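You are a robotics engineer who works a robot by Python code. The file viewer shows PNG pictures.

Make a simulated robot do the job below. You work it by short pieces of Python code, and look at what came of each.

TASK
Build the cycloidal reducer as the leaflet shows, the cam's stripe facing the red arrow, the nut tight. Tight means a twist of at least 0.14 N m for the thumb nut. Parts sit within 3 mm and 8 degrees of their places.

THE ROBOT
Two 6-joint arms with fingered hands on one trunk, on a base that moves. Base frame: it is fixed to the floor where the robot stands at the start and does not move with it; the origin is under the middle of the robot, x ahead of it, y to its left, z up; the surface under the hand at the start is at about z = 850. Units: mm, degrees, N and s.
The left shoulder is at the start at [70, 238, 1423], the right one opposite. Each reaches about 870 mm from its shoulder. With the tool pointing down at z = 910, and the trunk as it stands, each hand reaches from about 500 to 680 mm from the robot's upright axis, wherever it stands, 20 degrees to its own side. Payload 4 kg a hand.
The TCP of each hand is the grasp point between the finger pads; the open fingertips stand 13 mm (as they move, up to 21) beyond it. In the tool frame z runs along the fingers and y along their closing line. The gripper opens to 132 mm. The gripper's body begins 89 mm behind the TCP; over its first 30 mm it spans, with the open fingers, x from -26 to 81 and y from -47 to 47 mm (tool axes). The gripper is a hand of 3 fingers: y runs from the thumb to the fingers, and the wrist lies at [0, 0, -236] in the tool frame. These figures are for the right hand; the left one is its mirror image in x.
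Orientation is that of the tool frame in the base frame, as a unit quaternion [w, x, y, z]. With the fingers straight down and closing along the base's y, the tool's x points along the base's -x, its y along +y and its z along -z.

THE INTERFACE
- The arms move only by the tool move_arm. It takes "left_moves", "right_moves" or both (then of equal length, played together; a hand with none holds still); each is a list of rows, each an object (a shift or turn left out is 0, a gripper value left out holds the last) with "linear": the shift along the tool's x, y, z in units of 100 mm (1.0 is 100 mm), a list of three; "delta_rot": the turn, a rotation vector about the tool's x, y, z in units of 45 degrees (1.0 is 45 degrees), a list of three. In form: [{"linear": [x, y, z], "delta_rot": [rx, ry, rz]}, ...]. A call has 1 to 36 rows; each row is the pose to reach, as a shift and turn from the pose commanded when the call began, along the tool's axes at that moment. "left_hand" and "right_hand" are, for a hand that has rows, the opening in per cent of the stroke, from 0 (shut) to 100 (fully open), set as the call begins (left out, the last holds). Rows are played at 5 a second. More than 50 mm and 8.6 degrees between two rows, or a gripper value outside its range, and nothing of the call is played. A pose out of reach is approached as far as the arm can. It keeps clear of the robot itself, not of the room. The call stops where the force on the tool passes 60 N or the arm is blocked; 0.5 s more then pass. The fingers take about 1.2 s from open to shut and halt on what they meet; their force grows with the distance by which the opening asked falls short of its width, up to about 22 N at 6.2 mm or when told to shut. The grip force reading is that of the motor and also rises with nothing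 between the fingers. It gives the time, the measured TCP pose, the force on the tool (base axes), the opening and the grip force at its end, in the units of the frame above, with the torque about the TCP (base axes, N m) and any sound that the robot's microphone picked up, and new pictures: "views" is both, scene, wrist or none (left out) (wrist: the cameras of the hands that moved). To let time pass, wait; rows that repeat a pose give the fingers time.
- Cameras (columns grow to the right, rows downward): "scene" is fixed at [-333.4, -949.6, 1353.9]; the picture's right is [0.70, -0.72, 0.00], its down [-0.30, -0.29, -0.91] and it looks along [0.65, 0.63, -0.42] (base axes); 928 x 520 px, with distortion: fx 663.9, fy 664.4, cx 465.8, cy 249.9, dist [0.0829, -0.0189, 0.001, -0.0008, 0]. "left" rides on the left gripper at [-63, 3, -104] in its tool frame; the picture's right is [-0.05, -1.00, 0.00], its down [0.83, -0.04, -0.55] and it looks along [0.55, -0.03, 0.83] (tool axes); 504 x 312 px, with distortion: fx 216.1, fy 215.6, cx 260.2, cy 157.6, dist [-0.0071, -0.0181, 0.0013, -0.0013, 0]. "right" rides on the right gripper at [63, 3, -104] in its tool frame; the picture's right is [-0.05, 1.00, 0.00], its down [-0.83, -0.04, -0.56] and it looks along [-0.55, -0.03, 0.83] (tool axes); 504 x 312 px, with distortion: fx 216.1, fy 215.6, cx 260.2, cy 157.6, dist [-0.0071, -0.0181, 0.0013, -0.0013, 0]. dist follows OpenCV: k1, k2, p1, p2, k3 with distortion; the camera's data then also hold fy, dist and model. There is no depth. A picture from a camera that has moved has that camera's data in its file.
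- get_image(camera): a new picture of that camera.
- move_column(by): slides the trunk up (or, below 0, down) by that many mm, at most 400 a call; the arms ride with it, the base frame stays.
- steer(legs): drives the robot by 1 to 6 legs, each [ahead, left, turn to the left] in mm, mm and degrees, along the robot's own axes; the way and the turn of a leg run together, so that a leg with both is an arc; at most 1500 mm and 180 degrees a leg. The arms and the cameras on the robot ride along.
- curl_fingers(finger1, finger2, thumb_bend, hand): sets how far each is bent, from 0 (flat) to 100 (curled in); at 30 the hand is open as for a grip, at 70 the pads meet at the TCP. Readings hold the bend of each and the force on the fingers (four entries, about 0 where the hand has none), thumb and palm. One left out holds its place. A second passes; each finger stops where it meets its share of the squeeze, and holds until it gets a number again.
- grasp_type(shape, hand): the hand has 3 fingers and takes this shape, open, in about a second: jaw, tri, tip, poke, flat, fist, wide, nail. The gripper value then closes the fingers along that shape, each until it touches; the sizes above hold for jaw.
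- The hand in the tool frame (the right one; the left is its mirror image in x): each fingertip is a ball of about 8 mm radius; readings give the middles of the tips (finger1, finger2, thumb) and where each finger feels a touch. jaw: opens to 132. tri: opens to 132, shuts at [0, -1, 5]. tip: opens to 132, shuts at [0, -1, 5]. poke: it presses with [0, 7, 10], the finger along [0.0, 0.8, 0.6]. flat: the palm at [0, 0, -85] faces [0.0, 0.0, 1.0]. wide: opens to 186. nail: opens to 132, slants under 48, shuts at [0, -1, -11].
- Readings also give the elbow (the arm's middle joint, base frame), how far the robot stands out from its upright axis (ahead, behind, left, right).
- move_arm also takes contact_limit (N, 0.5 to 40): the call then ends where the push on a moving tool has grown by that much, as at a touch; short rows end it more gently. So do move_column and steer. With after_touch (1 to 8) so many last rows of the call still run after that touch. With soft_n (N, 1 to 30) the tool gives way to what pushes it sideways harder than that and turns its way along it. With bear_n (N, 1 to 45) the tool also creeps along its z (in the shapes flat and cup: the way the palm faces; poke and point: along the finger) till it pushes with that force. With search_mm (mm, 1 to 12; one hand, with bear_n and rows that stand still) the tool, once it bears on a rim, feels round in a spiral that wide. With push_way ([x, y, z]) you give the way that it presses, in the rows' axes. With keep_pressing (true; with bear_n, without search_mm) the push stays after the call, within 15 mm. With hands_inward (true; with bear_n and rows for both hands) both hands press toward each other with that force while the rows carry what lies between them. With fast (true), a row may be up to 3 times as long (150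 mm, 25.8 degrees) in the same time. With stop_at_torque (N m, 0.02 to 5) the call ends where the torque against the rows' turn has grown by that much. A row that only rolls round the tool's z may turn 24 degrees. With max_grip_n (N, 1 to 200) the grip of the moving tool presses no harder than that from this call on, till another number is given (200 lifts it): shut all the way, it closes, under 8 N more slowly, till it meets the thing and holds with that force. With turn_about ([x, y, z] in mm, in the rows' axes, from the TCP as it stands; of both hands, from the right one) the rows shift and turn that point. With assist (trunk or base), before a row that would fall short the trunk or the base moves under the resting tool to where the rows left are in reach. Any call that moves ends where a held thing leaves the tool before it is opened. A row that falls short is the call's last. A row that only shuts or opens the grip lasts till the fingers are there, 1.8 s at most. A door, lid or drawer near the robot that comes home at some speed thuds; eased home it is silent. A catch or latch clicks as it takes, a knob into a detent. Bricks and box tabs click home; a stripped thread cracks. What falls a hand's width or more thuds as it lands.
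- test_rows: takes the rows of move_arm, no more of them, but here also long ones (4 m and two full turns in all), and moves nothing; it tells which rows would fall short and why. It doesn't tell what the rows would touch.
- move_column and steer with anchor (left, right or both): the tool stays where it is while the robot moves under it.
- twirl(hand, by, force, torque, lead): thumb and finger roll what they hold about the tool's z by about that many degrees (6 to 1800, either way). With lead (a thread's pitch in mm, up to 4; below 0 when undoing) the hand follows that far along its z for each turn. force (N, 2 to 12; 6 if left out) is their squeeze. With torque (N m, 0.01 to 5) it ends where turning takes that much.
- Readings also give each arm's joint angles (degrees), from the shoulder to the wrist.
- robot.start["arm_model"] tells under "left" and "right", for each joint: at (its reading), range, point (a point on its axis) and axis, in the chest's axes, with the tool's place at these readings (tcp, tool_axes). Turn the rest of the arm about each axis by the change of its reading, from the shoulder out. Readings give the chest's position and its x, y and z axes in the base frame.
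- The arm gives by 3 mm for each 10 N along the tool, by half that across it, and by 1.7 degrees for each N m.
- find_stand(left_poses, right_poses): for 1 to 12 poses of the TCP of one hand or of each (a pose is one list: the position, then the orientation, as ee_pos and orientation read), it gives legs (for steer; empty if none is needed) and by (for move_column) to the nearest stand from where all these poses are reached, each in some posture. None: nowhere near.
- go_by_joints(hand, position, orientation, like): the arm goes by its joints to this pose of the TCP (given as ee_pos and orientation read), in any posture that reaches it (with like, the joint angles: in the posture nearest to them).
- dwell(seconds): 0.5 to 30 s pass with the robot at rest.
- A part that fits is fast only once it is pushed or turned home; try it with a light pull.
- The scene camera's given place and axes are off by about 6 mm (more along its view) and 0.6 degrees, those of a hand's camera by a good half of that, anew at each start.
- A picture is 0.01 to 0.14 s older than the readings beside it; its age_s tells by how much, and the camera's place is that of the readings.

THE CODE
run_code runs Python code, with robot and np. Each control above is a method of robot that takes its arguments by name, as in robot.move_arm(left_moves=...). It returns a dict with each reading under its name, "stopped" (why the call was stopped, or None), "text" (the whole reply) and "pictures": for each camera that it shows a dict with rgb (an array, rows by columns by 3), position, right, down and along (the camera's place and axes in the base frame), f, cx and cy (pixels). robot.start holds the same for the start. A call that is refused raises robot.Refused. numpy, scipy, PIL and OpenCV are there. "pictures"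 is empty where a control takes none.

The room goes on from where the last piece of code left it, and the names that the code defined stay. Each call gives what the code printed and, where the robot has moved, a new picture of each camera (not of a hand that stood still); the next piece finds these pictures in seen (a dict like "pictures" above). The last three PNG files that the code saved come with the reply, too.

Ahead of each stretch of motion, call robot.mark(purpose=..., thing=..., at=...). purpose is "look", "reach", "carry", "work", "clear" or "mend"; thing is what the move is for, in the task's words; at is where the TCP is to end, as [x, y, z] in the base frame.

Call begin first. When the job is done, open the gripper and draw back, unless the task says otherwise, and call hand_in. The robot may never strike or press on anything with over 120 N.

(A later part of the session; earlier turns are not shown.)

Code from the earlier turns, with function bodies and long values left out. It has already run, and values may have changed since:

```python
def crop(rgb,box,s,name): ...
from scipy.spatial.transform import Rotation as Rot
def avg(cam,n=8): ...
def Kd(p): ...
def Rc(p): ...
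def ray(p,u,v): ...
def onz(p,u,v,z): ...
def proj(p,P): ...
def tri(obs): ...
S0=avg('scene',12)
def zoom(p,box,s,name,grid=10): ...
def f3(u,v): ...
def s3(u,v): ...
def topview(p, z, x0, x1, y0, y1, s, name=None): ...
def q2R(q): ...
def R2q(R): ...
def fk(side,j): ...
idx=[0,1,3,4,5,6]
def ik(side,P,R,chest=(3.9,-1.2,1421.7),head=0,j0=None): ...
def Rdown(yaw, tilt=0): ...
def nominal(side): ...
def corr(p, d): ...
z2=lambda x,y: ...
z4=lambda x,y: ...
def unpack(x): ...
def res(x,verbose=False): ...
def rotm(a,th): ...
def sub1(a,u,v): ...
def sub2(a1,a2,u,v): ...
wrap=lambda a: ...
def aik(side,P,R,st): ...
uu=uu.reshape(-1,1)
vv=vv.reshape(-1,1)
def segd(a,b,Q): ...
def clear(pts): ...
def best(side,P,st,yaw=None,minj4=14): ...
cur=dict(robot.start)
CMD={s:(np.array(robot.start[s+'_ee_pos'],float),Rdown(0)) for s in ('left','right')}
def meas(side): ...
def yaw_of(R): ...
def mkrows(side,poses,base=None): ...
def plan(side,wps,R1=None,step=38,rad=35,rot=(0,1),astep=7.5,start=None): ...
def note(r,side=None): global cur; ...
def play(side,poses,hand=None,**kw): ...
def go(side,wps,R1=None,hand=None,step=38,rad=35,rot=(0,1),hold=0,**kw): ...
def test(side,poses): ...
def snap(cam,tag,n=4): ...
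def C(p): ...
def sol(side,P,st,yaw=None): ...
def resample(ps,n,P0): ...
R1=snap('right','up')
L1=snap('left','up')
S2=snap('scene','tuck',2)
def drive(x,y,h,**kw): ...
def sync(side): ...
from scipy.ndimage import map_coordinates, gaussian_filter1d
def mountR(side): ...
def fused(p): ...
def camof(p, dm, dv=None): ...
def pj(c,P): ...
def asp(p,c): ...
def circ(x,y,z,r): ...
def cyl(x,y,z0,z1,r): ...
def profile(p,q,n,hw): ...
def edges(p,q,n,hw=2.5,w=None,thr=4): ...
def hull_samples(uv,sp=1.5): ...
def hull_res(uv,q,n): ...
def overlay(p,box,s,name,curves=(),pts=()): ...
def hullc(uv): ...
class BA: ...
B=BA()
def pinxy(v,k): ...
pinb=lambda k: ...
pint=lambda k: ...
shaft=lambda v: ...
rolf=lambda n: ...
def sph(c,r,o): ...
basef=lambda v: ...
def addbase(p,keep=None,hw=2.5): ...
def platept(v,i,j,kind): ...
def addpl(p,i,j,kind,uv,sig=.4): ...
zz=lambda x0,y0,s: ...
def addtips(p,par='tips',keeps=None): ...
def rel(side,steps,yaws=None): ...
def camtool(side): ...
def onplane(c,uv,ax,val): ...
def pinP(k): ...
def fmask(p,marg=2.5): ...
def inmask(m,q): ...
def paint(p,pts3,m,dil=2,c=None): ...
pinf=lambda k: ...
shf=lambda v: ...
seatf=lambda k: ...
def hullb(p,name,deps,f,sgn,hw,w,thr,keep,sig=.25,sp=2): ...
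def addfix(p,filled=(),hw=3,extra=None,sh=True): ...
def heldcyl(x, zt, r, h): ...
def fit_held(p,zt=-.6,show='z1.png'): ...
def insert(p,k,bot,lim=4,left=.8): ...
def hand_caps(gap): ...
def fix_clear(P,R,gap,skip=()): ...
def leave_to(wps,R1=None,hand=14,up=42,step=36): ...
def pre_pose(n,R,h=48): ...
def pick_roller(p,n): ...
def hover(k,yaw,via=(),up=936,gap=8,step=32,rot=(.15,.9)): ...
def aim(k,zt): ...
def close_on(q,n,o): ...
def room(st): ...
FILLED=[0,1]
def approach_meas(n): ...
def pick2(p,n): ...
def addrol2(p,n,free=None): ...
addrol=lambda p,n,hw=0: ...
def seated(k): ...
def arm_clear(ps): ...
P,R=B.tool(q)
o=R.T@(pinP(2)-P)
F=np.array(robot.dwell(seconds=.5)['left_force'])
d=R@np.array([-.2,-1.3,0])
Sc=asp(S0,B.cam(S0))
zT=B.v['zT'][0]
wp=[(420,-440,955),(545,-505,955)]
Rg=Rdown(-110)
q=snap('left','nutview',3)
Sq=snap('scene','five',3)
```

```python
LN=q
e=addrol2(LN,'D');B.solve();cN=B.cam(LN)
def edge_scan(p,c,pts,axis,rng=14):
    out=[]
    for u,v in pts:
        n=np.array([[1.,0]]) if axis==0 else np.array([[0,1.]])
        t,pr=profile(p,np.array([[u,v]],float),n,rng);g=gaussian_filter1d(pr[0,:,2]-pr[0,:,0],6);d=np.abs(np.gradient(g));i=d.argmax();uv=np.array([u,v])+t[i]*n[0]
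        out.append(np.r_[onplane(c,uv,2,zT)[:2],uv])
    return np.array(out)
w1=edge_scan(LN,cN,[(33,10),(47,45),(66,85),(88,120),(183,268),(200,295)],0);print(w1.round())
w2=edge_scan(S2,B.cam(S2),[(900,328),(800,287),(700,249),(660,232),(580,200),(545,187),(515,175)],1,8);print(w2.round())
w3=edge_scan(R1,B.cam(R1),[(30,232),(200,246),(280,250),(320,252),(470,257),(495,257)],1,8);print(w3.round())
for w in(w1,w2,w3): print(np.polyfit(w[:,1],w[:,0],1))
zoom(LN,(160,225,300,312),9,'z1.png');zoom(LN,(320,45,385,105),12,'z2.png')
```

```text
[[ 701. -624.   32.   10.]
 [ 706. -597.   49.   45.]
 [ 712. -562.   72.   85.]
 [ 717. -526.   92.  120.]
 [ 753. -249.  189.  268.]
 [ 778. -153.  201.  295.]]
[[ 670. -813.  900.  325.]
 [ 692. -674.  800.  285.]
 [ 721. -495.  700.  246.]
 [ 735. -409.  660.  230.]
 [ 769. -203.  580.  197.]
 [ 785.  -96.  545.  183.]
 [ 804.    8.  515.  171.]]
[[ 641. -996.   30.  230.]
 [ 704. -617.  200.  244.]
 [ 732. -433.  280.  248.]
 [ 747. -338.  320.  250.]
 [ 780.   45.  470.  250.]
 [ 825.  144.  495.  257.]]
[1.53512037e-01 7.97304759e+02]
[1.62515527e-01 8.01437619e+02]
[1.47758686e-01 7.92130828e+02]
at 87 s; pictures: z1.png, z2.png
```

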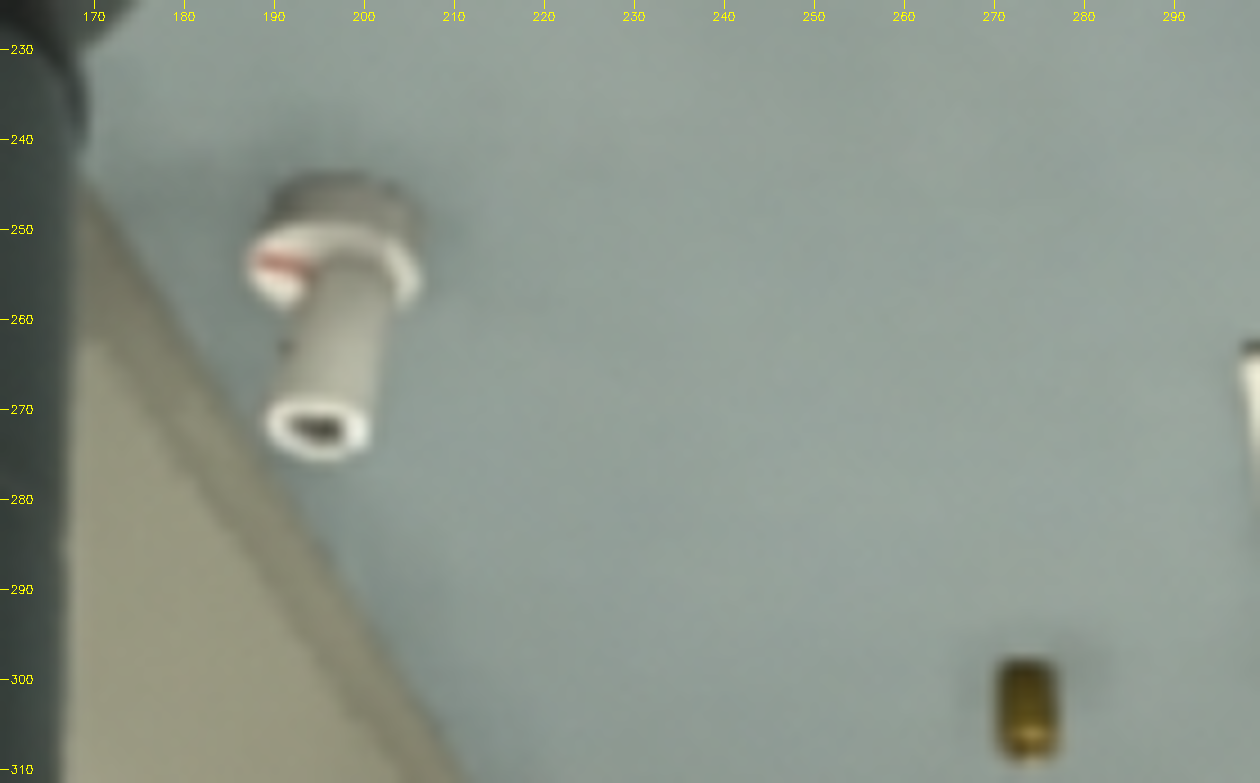

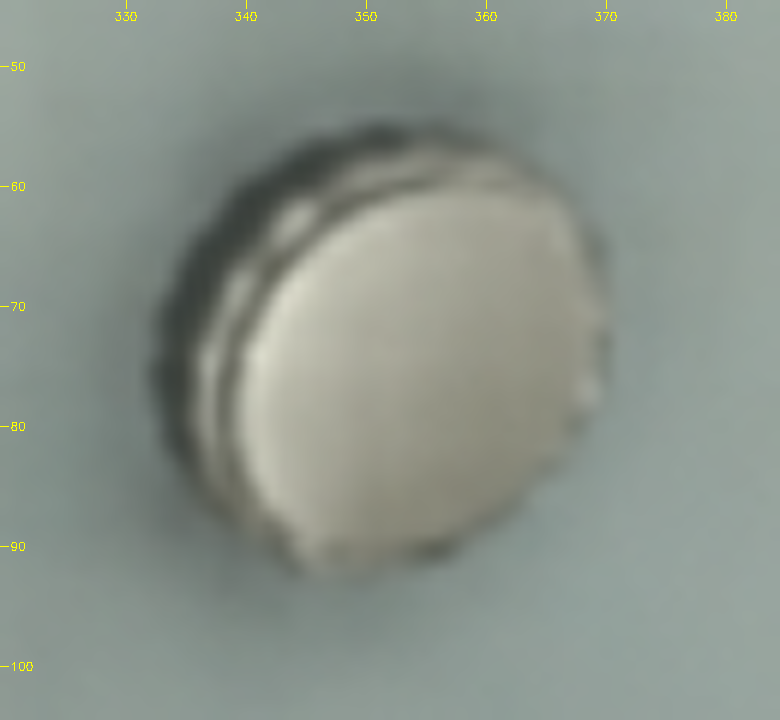

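```python
RW=snap('right','wall',4);cW=B.cam(RW)
zoom(RW,(384,0,504,160),7,'z1.png');zoom(RW,(230,190,380,312),7,'z2.png')
for v in (30,50,70,90,110):
    row=RW['f32'][v,400:504].mean(1);dk=np.where(row<55)[0]+400
    if len(dk): print(v,dk.min(),dk.max(),onplane(cW,(dk.min()-.5,v),2,0).round(),[onplane(cW,(dk.max()+.5,v),2,z).round() for z in (80,100)])
```

```text
30 478 498 [ 747. -342.    0.] [array([ 783., -324.,   80.]), array([ 763., -326.,  100.])]
50 465 486 [ 730. -438.    0.] [array([ 770., -417.,   80.]), array([ 751., -417.,  100.])]
70 451 472 [ 711. -539.    0.] [array([ 753., -513.,   80.]), array([ 734., -512.,  100.])]
90 437 458 [ 693. -646.    0.] [array([ 739., -615.,   80.]), array([ 720., -611.,  100.])]
110 404 443 [ 567. -778.    0.] [array([ 721., -724.,   80.]), array([ 702., -719.,  100.])]
at 87 s; pictures: z1.png, z2.png
```

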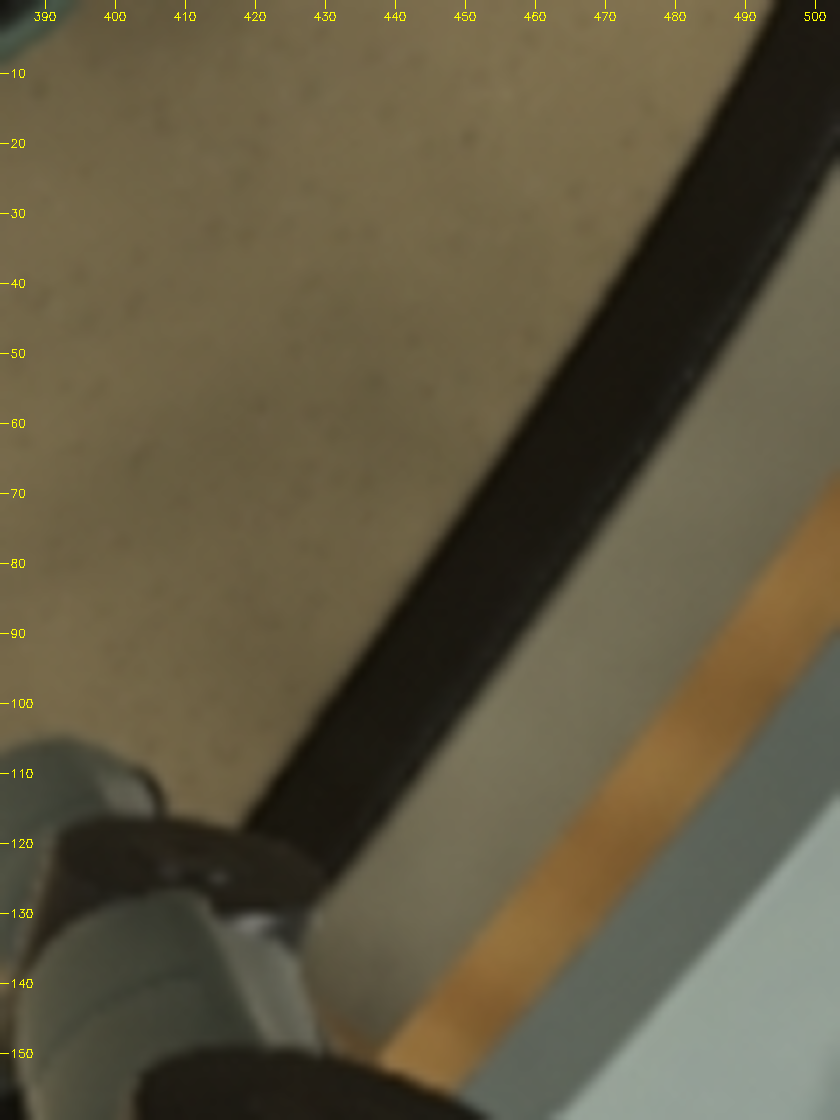

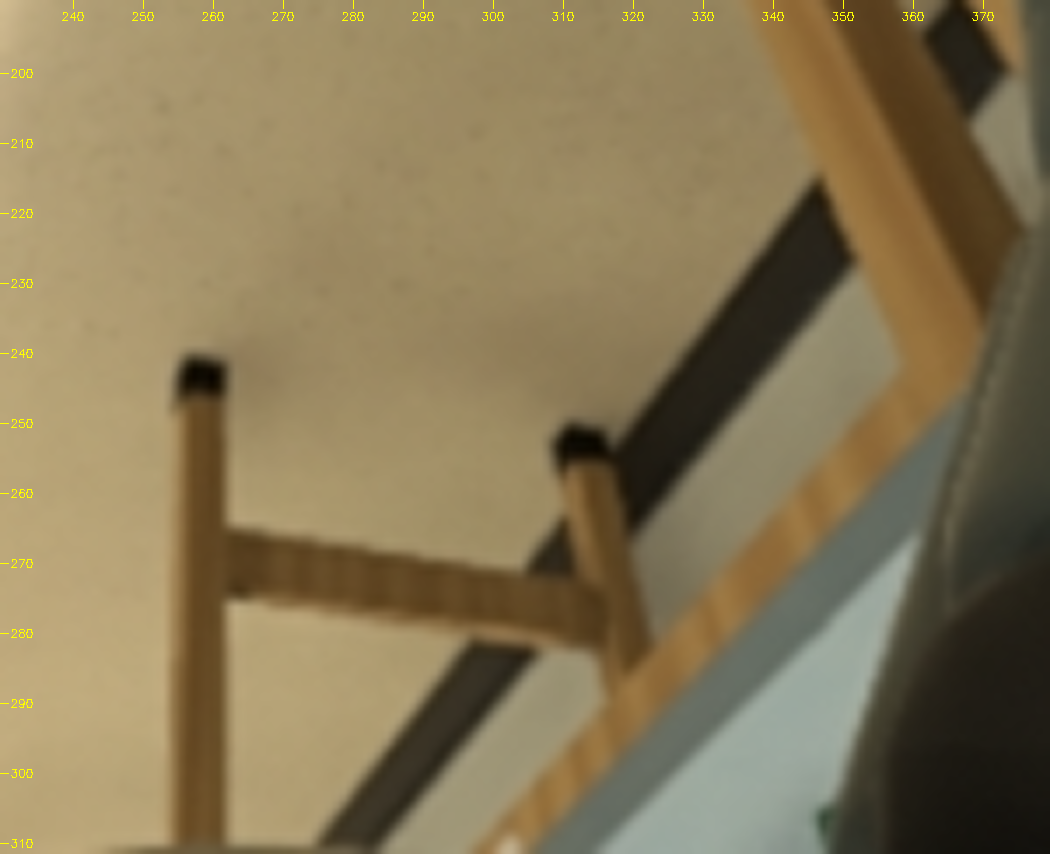

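```python
LF=np.array([[388,-187,851],[424,227,851],[575,214,1116],[536,-202,1116]],float)
LFP=(LF[0]*(1-uu)+LF[1]*uu)*(1-vv)+(LF[3]*(1-uu)+LF[2]*uu)*vv
wn=np.array([1,-.165,0]);wn/=np.linalg.norm(wn);w0=np.array([812,0,0])@wn
def Rlean(yaw,ang,az):
    # hand leans by ang, the wrist toward azimuth az
    a=np.radians(az);return rotm([-np.sin(a),np.cos(a),0],np.radians(ang))@Rdown(yaw)
HB=np.array([[x,y,z] for x,y,z in [(-90,-15,-110),(-90,15,-110),(38,-22,-130),(38,22,-130),(26,-47,-95),(26,47,-95),(-26,-47,-95),(-26,47,-95),(25,-60,-45),(25,60,-45),(-25,-60,-45),(-25,60,-45),(20,-35,8),(20,35,8),(-20,-35,8),(-20,35,8)]],float)
def chk(ps,st=None):
    if st is None: ch=cur['chest position'];st=(ch[0],ch[1],np.degrees(np.arctan2(cur['chest axes'][0][1],cur['chest axes'][0][0])),ch[2])
    out=[]
    for P,R in ps:
        so=[(j,pp) for j,m,pp in aik('left',P,R,st) if j[1]<89 and j[5]<0]
        if not so: out.append(None);continue
        j,pp=so[0];W=HB@R.T+P
        out.append((round(clear(pp)),round(min(np.linalg.norm(LFP-w,axis=1).min() for w in W)),round(w0-pp[3]@wn),round(w0-(W@wn).max()),j[idx].round().astype(int).tolist()))
    return out
def summ(ps,st=None):
    o=chk(ps,st);g=[x for x in o if x];print('none',[i for i,x in enumerate(o) if not x],'min arm-leaflet,hand-leaflet,wrist-wall,hand-wall',[min(x[k] for x in g) for k in range(4)],'jmin',np.min([x[4] for x in g],0),'jmax',np.max([x[4] for x in g],0));return o
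for st in [(45,0,-77,1485),(40,-10,-79,1485),(35,0,-80,1485),(35,10,-82,1485)]:
    print(st,np.round(room(np.array(st[:3]))))
    RG=Rlean(-189,7,171)
    print(' G',chk([((773,119,865),RG),((773,119,900),RG),((735,20,910),RG)],st))
    RD=Rlean(-85,5,0)
    print(' D',chk([((646,-92,865),RD),((646,-92,900),RD),((646,-92,865),Rdown(-85))],st))
    print(' disc',chk([((712,23,878),Rdown(-120)),((712,23,915),Rdown(-120))],st))
    print(' cam',chk([((712,-298,880),Rlean(-205,9,171)),((712,-298,925),Rlean(-205,9,171))],st))
    print(' fix',chk([((298,-294,894),Rdown(-85)),((298,-294,936),Rdown(-85)),((323,-337,965),Rlean(-14,9,2)),((342,-290,930),Rlean(-138,7,222))],st))
```

```text
(45, 0, -77, 1485) [49. 49.]
 G [(125, 165, 87, 36, [-42, 57, 46, 105, -33, -86]), (158, 147, 87, 36, [-57, 65, 57, 117, -27, -82]), (149, 118, 108, 57, [-63, 76, 76, 91, -22, -42])]
 D [(87, 125, 128, 81, [-28, 53, 75, 67, -56, 64]), (114, 107, 128, 81, [-36, 62, 82, 73, -52, 70]), (76, 119, 149, 84, [-31, 53, 79, 59, -53, 71])]
 disc [(131, 153, 102, 37, [-47, 63, 68, 88, -38, 14]), None]
 cam [(65, 150, 87, 17, [15, 34, 49, 28, -65, -58]), (89, 128, 87, 17, [10, 39, 62, 31, -73, -54])]
 fix [(177, 103, 459, 395, [-12, -11, 100, -11, -88, 80]), (193, 117, 459, 395, [-13, -13, 108, -13, -95, 78]), (202, 129, 391, 321, [-3, -2, 104, 7, -103, 155]), (166, 103, 435, 358, [-9, -8, 104, -15, -98, 26])]
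(40, -10, -79, 1485) [49. 58.]
 G [(123, 165, 87, 36, [-42, 56, 41, 112, -34, -93]), (156, 147, 87, 36, [-58, 63, 53, 124, -28, -90]), None]
 D [(93, 125, 128, 81, [-34, 56, 74, 72, -51, 63]), (118, 107, 128, 81, [-44, 66, 82, 80, -46, 69]), (81, 119, 149, 84, [-37, 56, 79, 64, -48, 72])]
 disc [(133, 153, 102, 37, [-51, 64, 66, 96, -35, 9]), None]
 cam [(70, 150, 87, 17, [10, 38, 52, 33, -64, -57]), (98, 128, 87, 17, [5, 43, 64, 37, -71, -52])]
 fix [(177, 103, 459, 395, [-15, -8, 103, -8, -88, 82]), (193, 117, 459, 395, [-16, -10, 111, -9, -95, 81]), (201, 129, 391, 321, [-6, 3, 107, 12, -103, 158]), (166, 103, 435, 358, [-12, -5, 107, -11, -98, 29])]
(35, 0, -80, 1485) [54. 53.]
 G [(121, 165, 87, 36, [-41, 55, 39, 112, -35, -94]), (155, 147, 87, 36, [-57, 63, 52, 124, -29, -90]), None]
 D [(92, 125, 128, 81, [-33, 56, 73, 73, -51, 62]), (117, 107, 128, 81, [-43, 66, 80, 81, -46, 68]), (80, 119, 149, 84, [-36, 56, 78, 65, -48, 71])]
 disc [(132, 153, 102, 37, [-50, 63, 65, 97, -35, 9]), None]
 cam [(71, 150, 87, 17, [12, 38, 49, 33, -63, -58]), (98, 128, 87, 17, [7, 43, 61, 37, -70, -53])]
 fix [(177, 103, 459, 395, [-14, -6, 102, -6, -88, 84]), (193, 117, 459, 395, [-14, -7, 110, -7, -96, 82]), (198, 129, 391, 321, [-4, 5, 106, 14, -102, 159]), (166, 103, 435, 358, [-11, -2, 106, -9, -99, 31])]
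(35, 10, -82, 1485) [53. 45.]
 G [(123, 165, 87, 36, [-43, 55, 38, 115, -34, -94]), (156, 147, 87, 36, [-59, 62, 51, 127, -28, -91]), None]
 D [(95, 125, 128, 81, [-35, 57, 72, 75, -49, 63]), (118, 107, 128, 81, [-46, 67, 80, 84, -43, 68]), (83, 119, 149, 84, [-38, 57, 77, 67, -46, 72])]
 disc [(133, 153, 102, 37, [-52, 63, 64, 100, -34, 8]), None]
 cam [(74, 150, 87, 17, [11, 40, 48, 35, -63, -57]), (103, 128, 87, 17, [5, 45, 61, 39, -69, -52])]
 fix [(177, 103, 459, 395, [-13, -4, 102, -4, -89, 86]), (193, 117, 459, 395, [-14, -5, 110, -5, -96, 85]), (193, 129, 391, 321, [-4, 8, 106, 17, -102, 162]), (166, 103, 435, 358, [-10, 0, 106, -6, -99, 33])]
at 87 s; pictures: none, as the robot has not moved
```

```python
RG=Rlean(-189,7,171)
for st in [(45,0,-76,1485),(45,5,-74,1485),(42,-5,-75,1485)]:
    print(st,np.round(room(np.array(st[:3]))))
    ps=plan('left',[(705,-130,925),(745,30,903),(772,118,899)],RG,start=(np.array([650,-290,955.]),Rdown(-106)),rad=60,rot=(0,.75))
    summ(ps,st)
    print(' D',chk([((646,-92,865),Rlean(-85,6,0))],st),' disc',chk([((712,23,878),Rdown(-120)),((712,23,905),Rdown(-120))],st),' G',chk([((773,119,865),RG)],st))
    print(' cam',chk([((712,-298,880),Rlean(-205,8,171))],st),' fix',chk([((298,-294,936),Rdown(-85))],st))
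```

```text
(45, 0, -76, 1485) [51. 50.]
none [] min arm-leaflet,hand-leaflet,wrist-wall,hand-wall [100, 103, 87, 31] jmin [-57  41  58  41 -84 -80] jmax [  4  72  80 113 -26  47]
 D [(85, 126, 124, 80, [-26, 52, 73, 66, -58, 62])]  disc [(129, 153, 102, 37, [-45, 63, 68, 86, -39, 15]), (150, 140, 102, 37, [-56, 72, 74, 96, -32, 17])]  G [(124, 165, 87, 36, [-41, 57, 47, 102, -34, -84])]
 cam [(66, 150, 83, 17, [18, 33, 47, 27, -66, -60])]  fix [(193, 117, 459, 395, [-12, -15, 107, -14, -95, 77])]
(45, 5, -74, 1485) [55. 53.]
none [] min arm-leaflet,hand-leaflet,wrist-wall,hand-wall [91, 103, 87, 31] jmin [-53  37  59  36 -86 -75] jmax [  9  69  79 106 -29  45]
 D [(77, 126, 124, 80, [-21, 49, 72, 62, -62, 61])]  disc [(124, 153, 102, 37, [-39, 61, 68, 80, -43, 16]), (147, 140, 102, 37, [-50, 70, 75, 89, -38, 20])]  G [(122, 165, 87, 36, [-38, 57, 48, 96, -35, -80])]
 cam [(65, 150, 83, 17, [22, 30, 43, 24, -65, -62])]  fix [(193, 117, 459, 395, [-10, -17, 105, -17, -94, 75])]
(42, -5, -75, 1485) [54. 58.]
none [] min arm-leaflet,hand-leaflet,wrist-wall,hand-wall [97, 103, 87, 31] jmin [-55  40  57  40 -84 -80] jmax [  6  71  79 111 -28  46]
 D [(82, 126, 124, 80, [-24, 51, 73, 65, -59, 60])]  disc [(127, 153, 102, 37, [-43, 62, 67, 85, -41, 14]), (149, 140, 102, 37, [-54, 71, 74, 95, -34, 17])]  G [(121, 165, 87, 36, [-39, 57, 45, 101, -35, -85])]
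 cam [(65, 150, 83, 17, [19, 33, 46, 27, -65, -61])]  fix [(193, 117, 459, 395, [-13, -15, 107, -15, -94, 75])]
at 87 s; pictures: none, as the robot has not moved
```

```python
def stand(): ch=cur['chest position'];return (ch[0],ch[1],np.degrees(np.arctan2(cur['chest axes'][0][1],cur['chest axes'][0][0])),ch[2])
def drive(x,y,h):
    x0,y0,h0,_=stand();th=np.radians(h-h0)
    d=rotm([0,0,1],np.radians(-h0)-th/2)[:2,:2]@np.array([x-x0,y-y0])*((th/2)/np.sin(th/2) if abs(th)>1e-4 else 1)
    r=robot.steer(legs=[[float(d[0]),float(d[1]),float(h-h0)]]);note(r,'left');x1,y1,h1,_=stand();Rz=rotm([0,0,1],np.radians(h1-h0))
    for s in CMD: CMD[s]=(Rz@(CMD[s][0]-[x0,y0,0])+[x1,y1,0],Rz@CMD[s][1])
    print(stand(),np.round(room(np.array(stand()[:3]))),CMD['left'][0].round(1),yaw_of(CMD['left'][1]));return r
robot.mark(purpose='reach',thing='roller',at=[773.,119.,865.])
drive(42,-3,-76.5)
LC=snap('left','beta2',4)
overlay(LC,(0,0,504,312),2.8,'z1.png',[hullc(pj(B.cam(LC),rolf(n)(B.v))) for n in 'DG'])
```

```text
t=89.2 left pos [ 646.2 -291.4  955.5] cmd [ 545. -505.  955.] yaw -106.7 tilt [0.  0.2] F [0.5, -0.6, 0.5] T [0.01, 0.0, 0.0] gap 17.9 gf 0.0 ff [0.0, 0.0, 0.0, 0.0, 0.0, 0.1] stop None
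(43.4, -0.3, np.float64(-76.4195782842746), 1485.3) [51. 51.] [ 644.8 -292.1  955. ] -106.59682428515902
at 89 s; pictures: scene, right, left, z1.png
```

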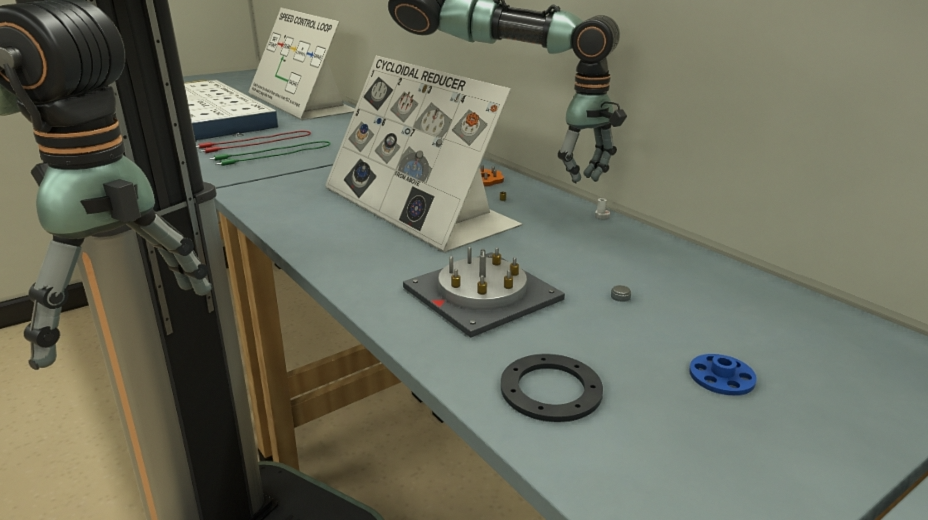

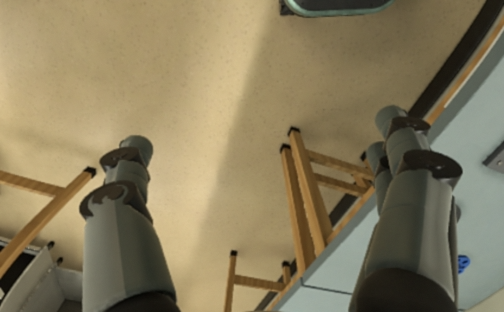

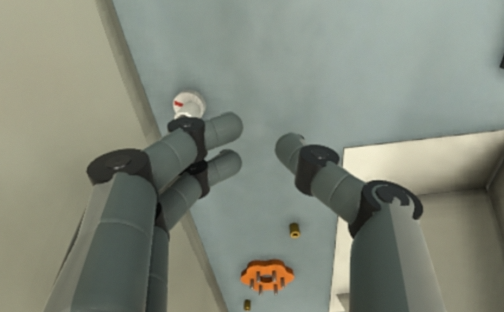

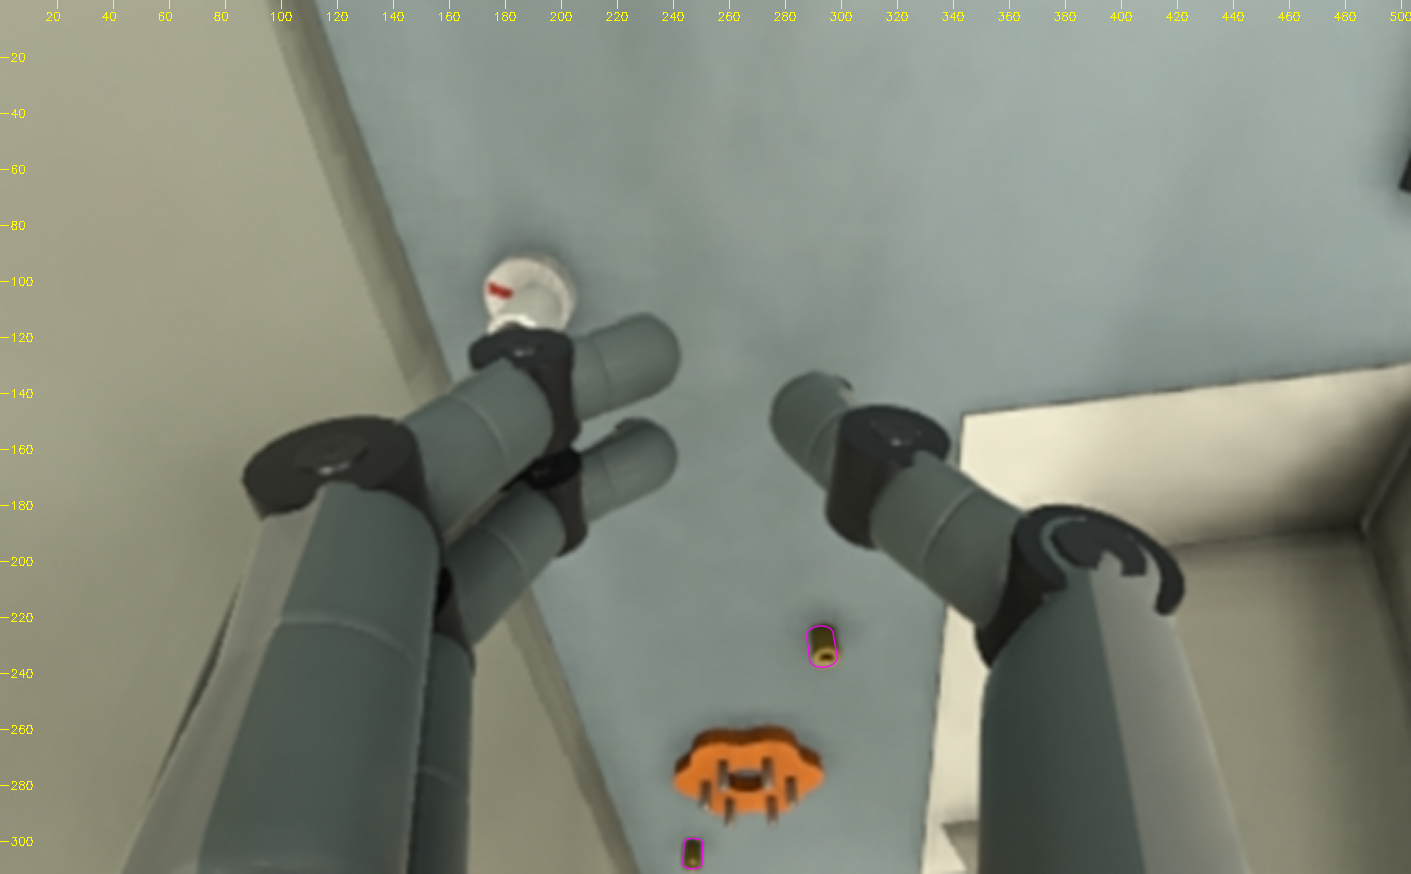

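```python
for n in 'DG': addrol2(LC,n)
B.solve();print(B.v['rD'],B.v['rG'])
Rg=Rdown(-88);tg=pre_pose('D',Rg);robot.mark(purpose='reach',thing='roller',at=[float(tg[0]),float(tg[1]),864.5])
wp=[(660,-150,935),tg];ps=plan('left',wp,Rg,step=32,rad=50);summ(ps+[(tg-[0,0,35],Rg)]);test('left',ps)
play('left',ps)
LD,o,ne=approach_meas('D');Sq=snap('scene','preD',2)
zoom(Sq,(400,0,640,240),4.5,'z1.png',20);print(cur['left_elbow'],cur['left_joint angles'])
```

```text
[645.48416864 -92.98413218] [774.38638328 119.1664536 ]
none [] min arm-leaflet,hand-leaflet,wrist-wall,hand-wall [71, 100, 118, 56] jmin [-37  42  77  42 -83  52] jmax [  3  62  87  63 -51  75]
every row is in reach
left fingertips at the last pose, as now bent (base frame): [[660.0, -104.0, 894.0], [660.0, -80.0, 894.0], [626.0, -93.0, 895.0]]
t=91.4 left pos [644.7 -92.5 897.2] cmd [643.  -93.6 898.6] yaw -88.1 tilt [-0.   0.2] F [-0.2, 0.1, -0.2] T [0.02, -0.01, -0.03] gap 17.9 gf 0.1 ff [0.0, 0.1, 0.0, 0.0, 0.0, 0.0] stop None
  | left joints allow a turn about the tool's z of: [240.0, -90.0]
pre D [-1.13  0.94 47.16] [645.5 -93.3] [-0.41  0.63  0.21  0.01  0.    0.  ] 51
[543.2, 123.2, 1344.7] [-38.0, 61.5, 0.0, 86.2, 64.2, -50.3, 74.0]
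at 91 s; pictures: scene, left, z0.png, z1.png
```

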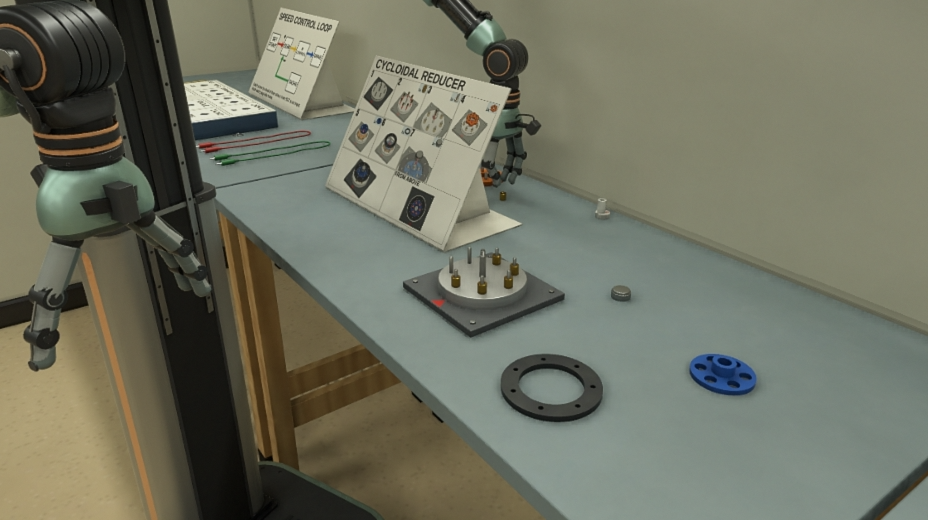

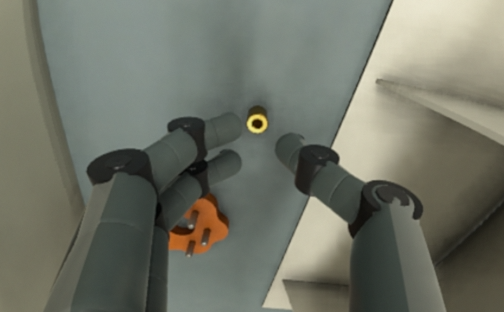

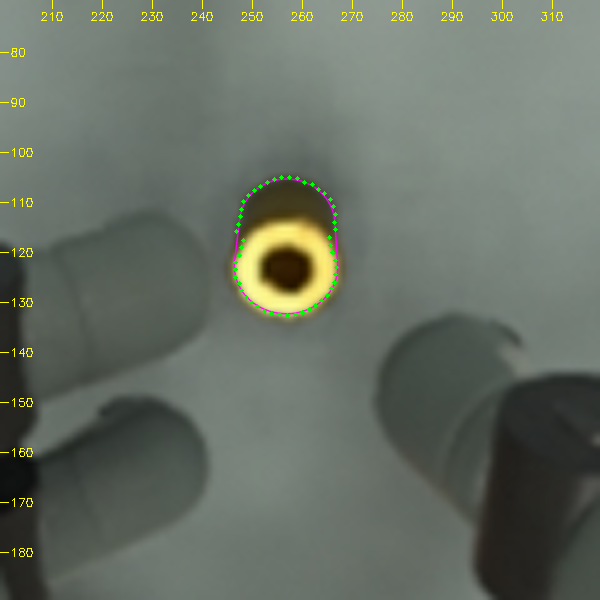

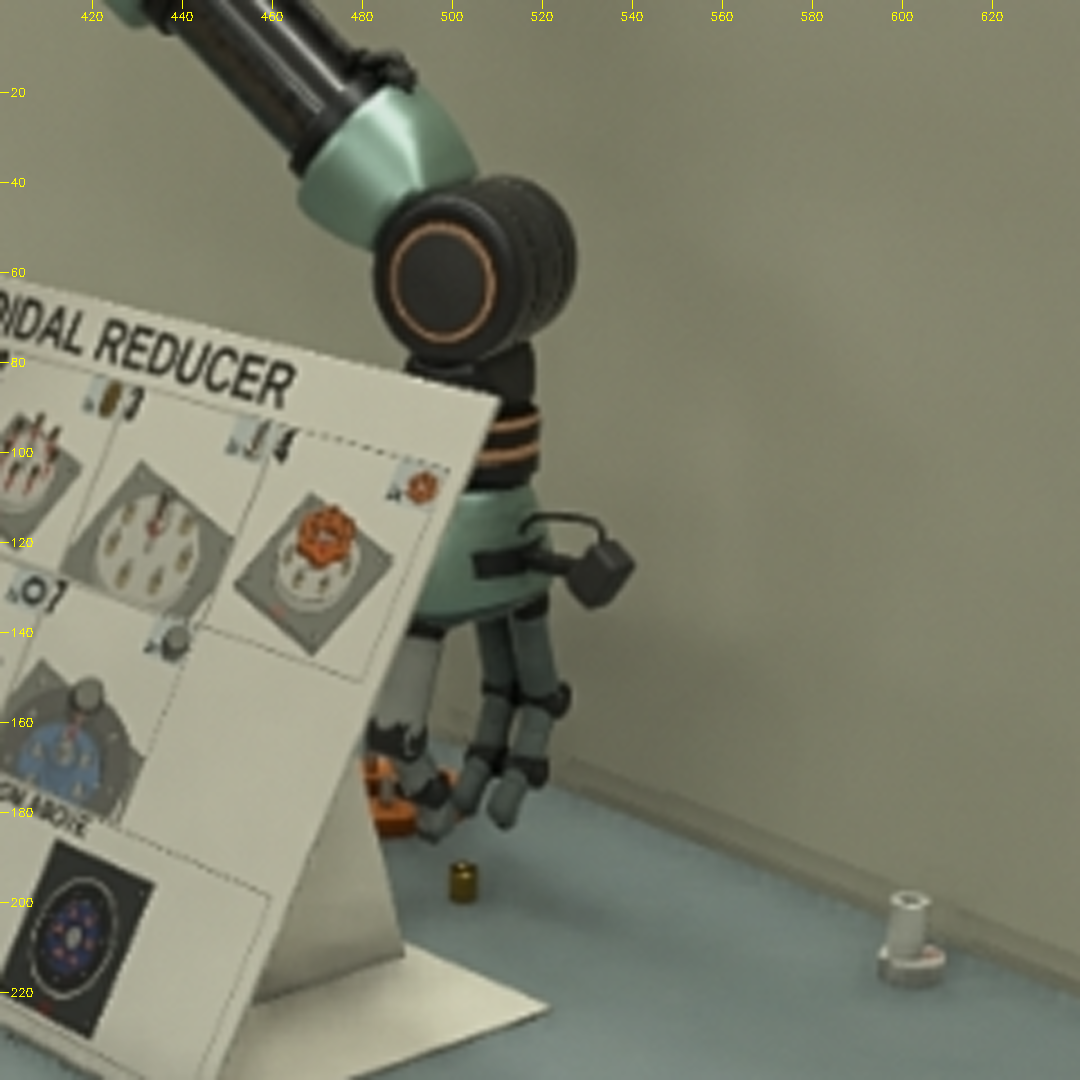

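```python
def hover2(k,Rg,wp,bot=(.8,3.6,13.5),gap=6,rot=(.15,.9),step=34,rad=60):
    tg=pinP(k)+[0,0,gap]-Rg@np.array(bot);robot.mark(purpose='carry',thing='roller',at=[float(tg[0]),float(tg[1]),894.])
    ps=plan('left',list(wp)+[(tg[0],tg[1],945),tg],Rg,step,rad,rot);o=summ(ps)
    t=robot.test_rows(left_moves=mkrows('left',ps))['text'];print(t.split('\n')[0])
    if 'every row' in t and min(x[0] for x in o if x)>65: play('left',ps);return True
if pick2(LD,'D'):
    P0=CMD['left'][0]
    if hover2(6,Rdown(-85),[(P0[0]+3,P0[1],905),(650,-240,940),(570,-325,948),(400,-300,948)]): p,h=aim(6,-.3)
```

```text
t=93.5 left pos [642.2 -94.1 865. ] cmd [641.4 -95.2 865.4] yaw -88.2 tilt [-0.1  0.2] F [0.1, 0.7, 0.1] T [0.0, -0.01, -0.03] gap 23.4 gf 0.0 ff [0.1, 0.0, 0.0, 0.1, 0.2, 0.0] stop None
  | left joints allow a turn about the tool's z of: [240.0, -100.0]
roller in tool [ 0.02  1.87 14.37]
t=95.1 left pos [642.2 -94.3 864.8] cmd [640.7 -95.8 864.8] yaw -88.2 tilt [-0.1  0.2] F [0.6, -1.2, 0.5] T [0.01, 0.02, -0.03] gap 4.3 gf 8.0 ff [4.7, 3.8, 0.0, 0.0, 7.0, 0.0] stop None
  | left joints allow a turn about the tool's z of: [240.0, -100.0]
[[-12.1, 10.6, 5.1], [11.9, 8.5, 5.3], [0.5, -8.4, 3.6]]
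none [] min arm-leaflet,hand-leaflet,wrist-wall,hand-wall [69, 74, 130, 66] jmin [-34 -14  82 -13 -99  71] jmax [  3  59 109  62 -53  84]
left hand would fall short: row 18, 19 (row 18: the arm would meet the robot's body; short by 16.0 mm and 0.0 degrees; no clear posture reaches the last pose from here; it does with the base -100.0 mm ahead and 0.0 to the left; it does with the tool turned by [-1.0, 15.0, 0.0] degrees about the base axes; with assist the robot looks for a place from which the rows are in reach)
at 95 s; pictures: scene, left
```

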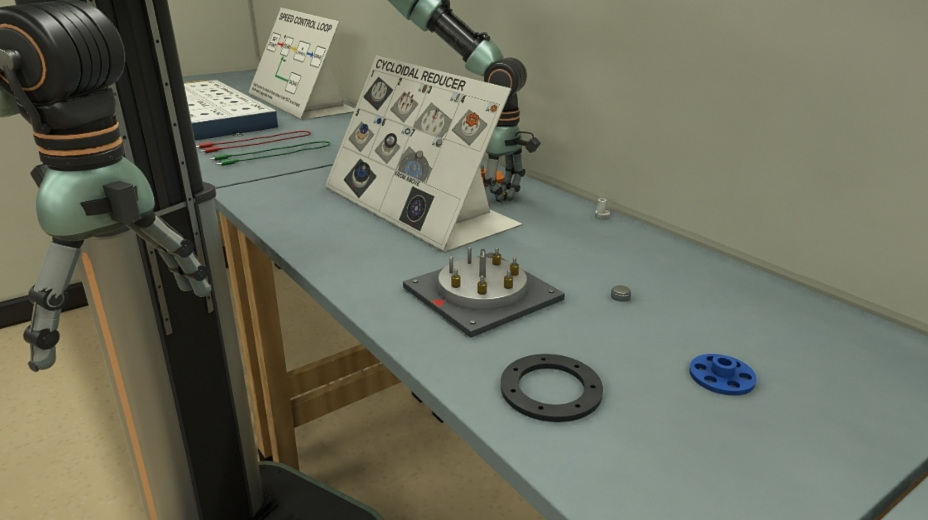

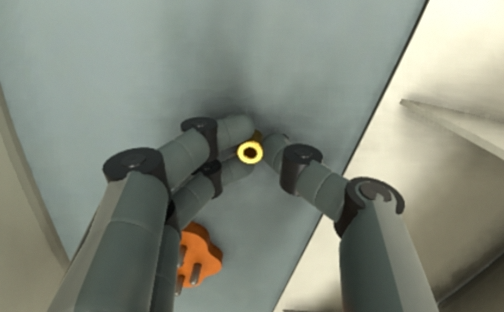

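```python
P0=CMD['left'][0];wp=[(P0[0]+3,P0[1],905),(650,-240,940),(570,-330,948),(420,-310,948)]
def tst(P,R,via=None):
    ps=[(np.array(w,float),CMD['left'][1]) for w in (via or wp)]
    y0=yaw_of(CMD['left'][1]);ps+=[(np.array([420,-320,950.]),Rdown(y)) for y in np.linspace(y0,R[0],4)[1:]]
    ps+=[(np.array(p_,float),R[1]) for p_ in P];print(robot.test_rows(left_moves=mkrows('left',ps))['text'].split('\n')[0][:170])
R6=Rlean(-295,5,-25);t6=pinP(6)-R6@[.8,3.4,13.5];tst([t6+[0,0,24],t6+[0,0,6],t6-[0,0,27]],(-295,R6));print(fix_clear(t6-[0,0,27],R6,18.5,(6,)))
tst([(323,-337,965),(323,-337,895)],(-85,Rdown(-85)))
if hover2(5,Rdown(-55),wp): p,h=aim(5,-.3)
```

```text
left hand would fall short: row 7, 8, 9, 10 (row 7: joint 6 at its end (1 is at the shoulder); short by 2.0 mm and 61.0 degrees; another posture of the arm reaches the la
8.323680102332585
every row is in reach
none [] min arm-leaflet,hand-leaflet,wrist-wall,hand-wall [69, 64, 130, 66] jmin [-34  -4  81  -4 -99  71] jmax [  4  59 107  62 -53 112]
every row is in reach
t=99.2 left pos [ 340.6 -294.6  926.1] cmd [ 339.7 -293.7  926.5] yaw -55.2 tilt [0.1 0.1] F [0.0, 0.8, 0.2] T [-0.01, 0.02, 0.03] gap 4.4 gf 8.1 ff [4.9, 5.5, 0.1, 0.0, 5.4, 0.1] stop None
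  | left joints allow a turn about the tool's z of: [280.0, -60.0]
[[-12.1, 8.8, 4.1], [11.9, 8.5, 5.3], [0.2, -7.8, 3.0]]
held [0.78 6.23 0.47 3.53 6.86] pin [ 2.59  3.44 19.73] dv [-0.16 -0.12  0.49 -0.    0.   -0.  ] 108
at 99 s; pictures: scene, left, z2.png, z1.png
```

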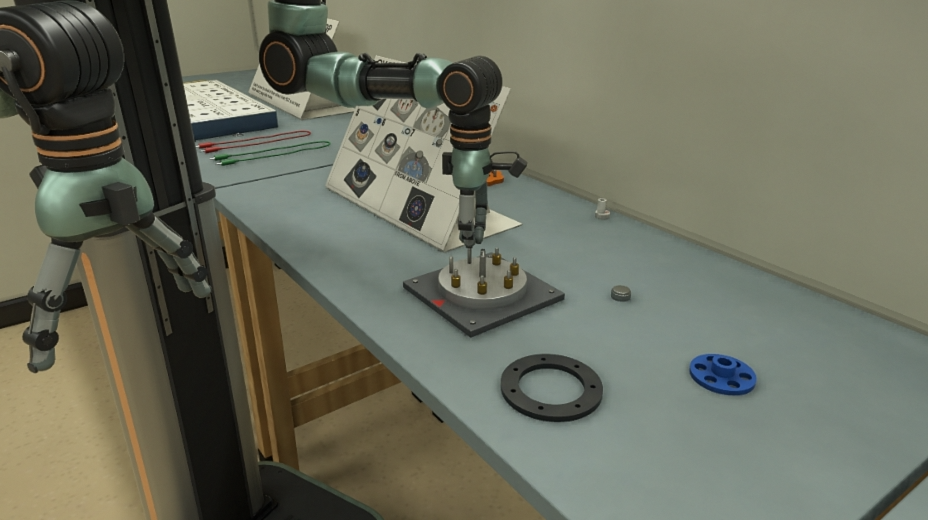

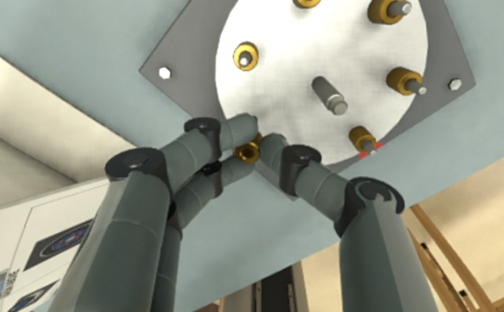

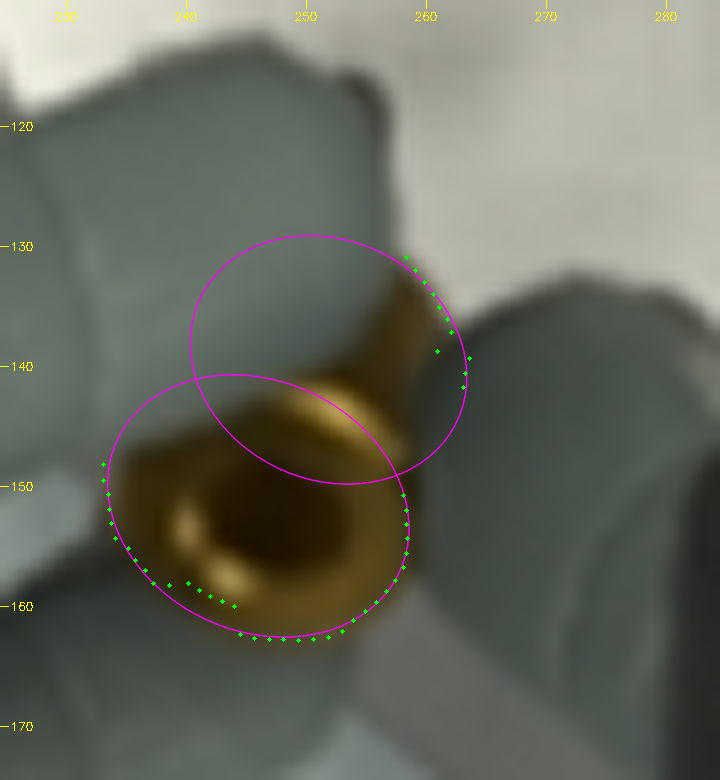

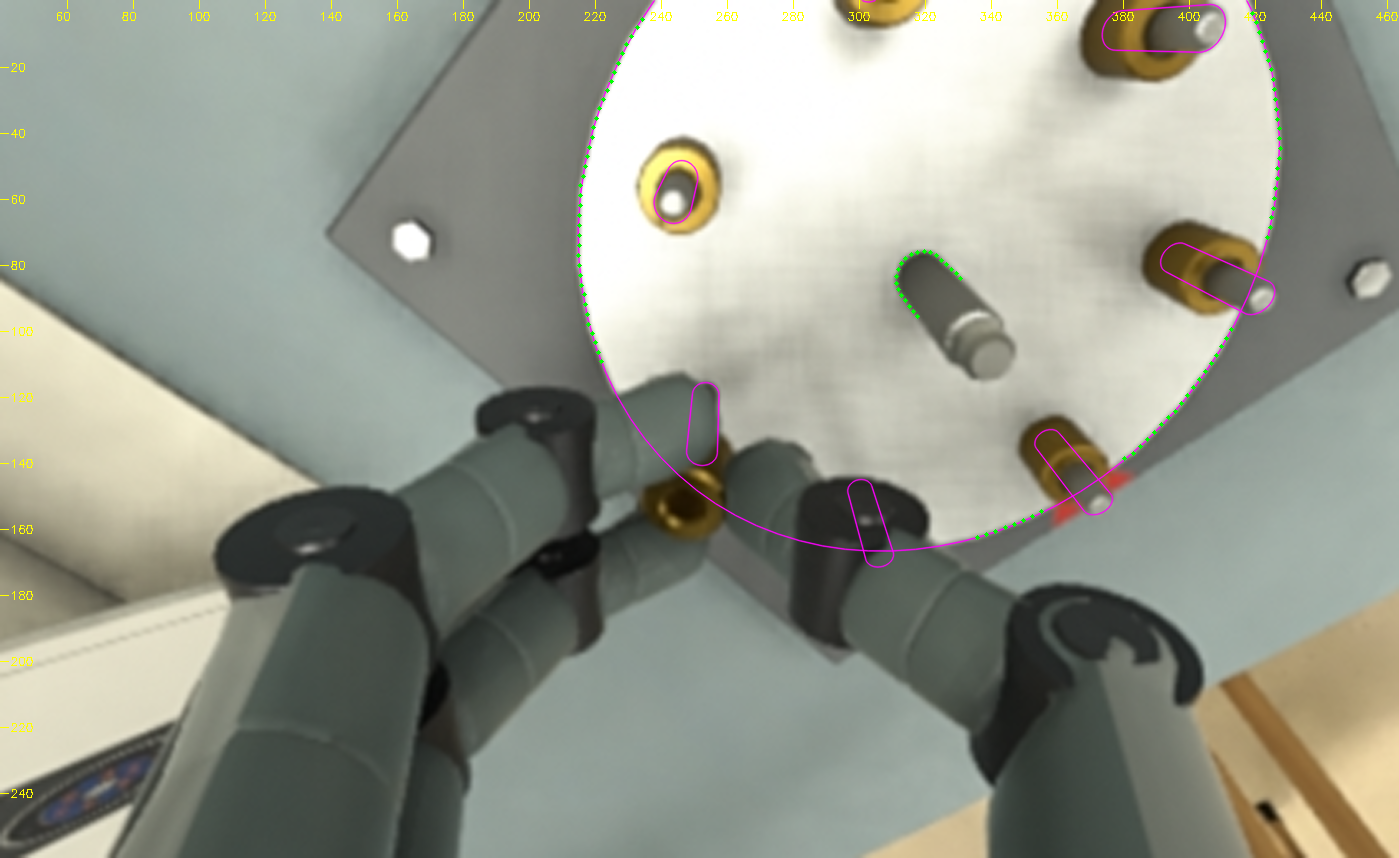

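```python
def tocmd(p,poses):
    P,R=B.tool(p);Pc,Rc_=CMD['left'];return [(Q+Pc-P,Rq@R.T@Rc_) for Q,Rq in poses]
def insert2(p,k,bot,Rg,dy=0,lim=5.5,left=1.6):
    P,R=B.tool(p);bot=np.array(bot,float);b0=P+R@bot;T=pinP(k);gap=b0[2]-T[2];L=B.v['fd'][2]-B.v['fd'][1]-left
    zs=[gap*.8,gap*.5,gap*.2,-.3,-1.8,-3.5,-6,-9.5,-14,-18.5,-L+3.2,-L+1,-L];rv=Rot.from_matrix(Rg@R.T).as_rotvec();out=[]
    for i,z in enumerate(zs):
        f=min(1,(i+1)/2);Ri=Rot.from_rotvec(rv*f).as_matrix()@R;b=np.r_[b0[:2]+(T[:2]-b0[:2])*f,T[2]+z]
        out.append((b-Ri@(bot+[0,dy*np.clip((-z-1)/5,0,1),0]),Ri))
    ps=tocmd(p,out);t=robot.test_rows(left_moves=mkrows('left',ps))['text'];print(t.split('\n')[0],'clear',round(fix_clear(*out[-1],18.5,(k,)),1))
    if 'every row' in t: return play('left',ps,contact_limit=lim)
r=insert2(p,5,(.8,3.7,13.5),Rlean(-55.2,4,-145),dy=.7)
q=snap('left','in5',1);zoom(q,(180,80,340,210),5,'z1.png')
```

```text
every row is in reach clear 10.7
t=101.1 left pos [ 338.5 -290.8  919.7] cmd [ 338.5 -290.8  919.7] yaw -55.2 tilt [3.3 2.3] F [0.1, 0.6, -0.7] T [-0.01, 0.02, 0.0] gap 4.4 gf 8.4 ff [7.1, 7.3, 0.0, 0.0, 5.7, 0.0] stop stopped in row 7 (left hand): the force on the tool changed by as much as was asked; the commanded pose now lies on the row's line, as far along as the tool got
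  | left joints allow a turn about the tool's z of: [280.0, -60.0] | stopped in row 7 (left hand): the force on the tool changed by as much as was asked; the commanded pose now lies on the row's line, as far along as the tool got
at 101 s; pictures: scene, left, z1.png
```

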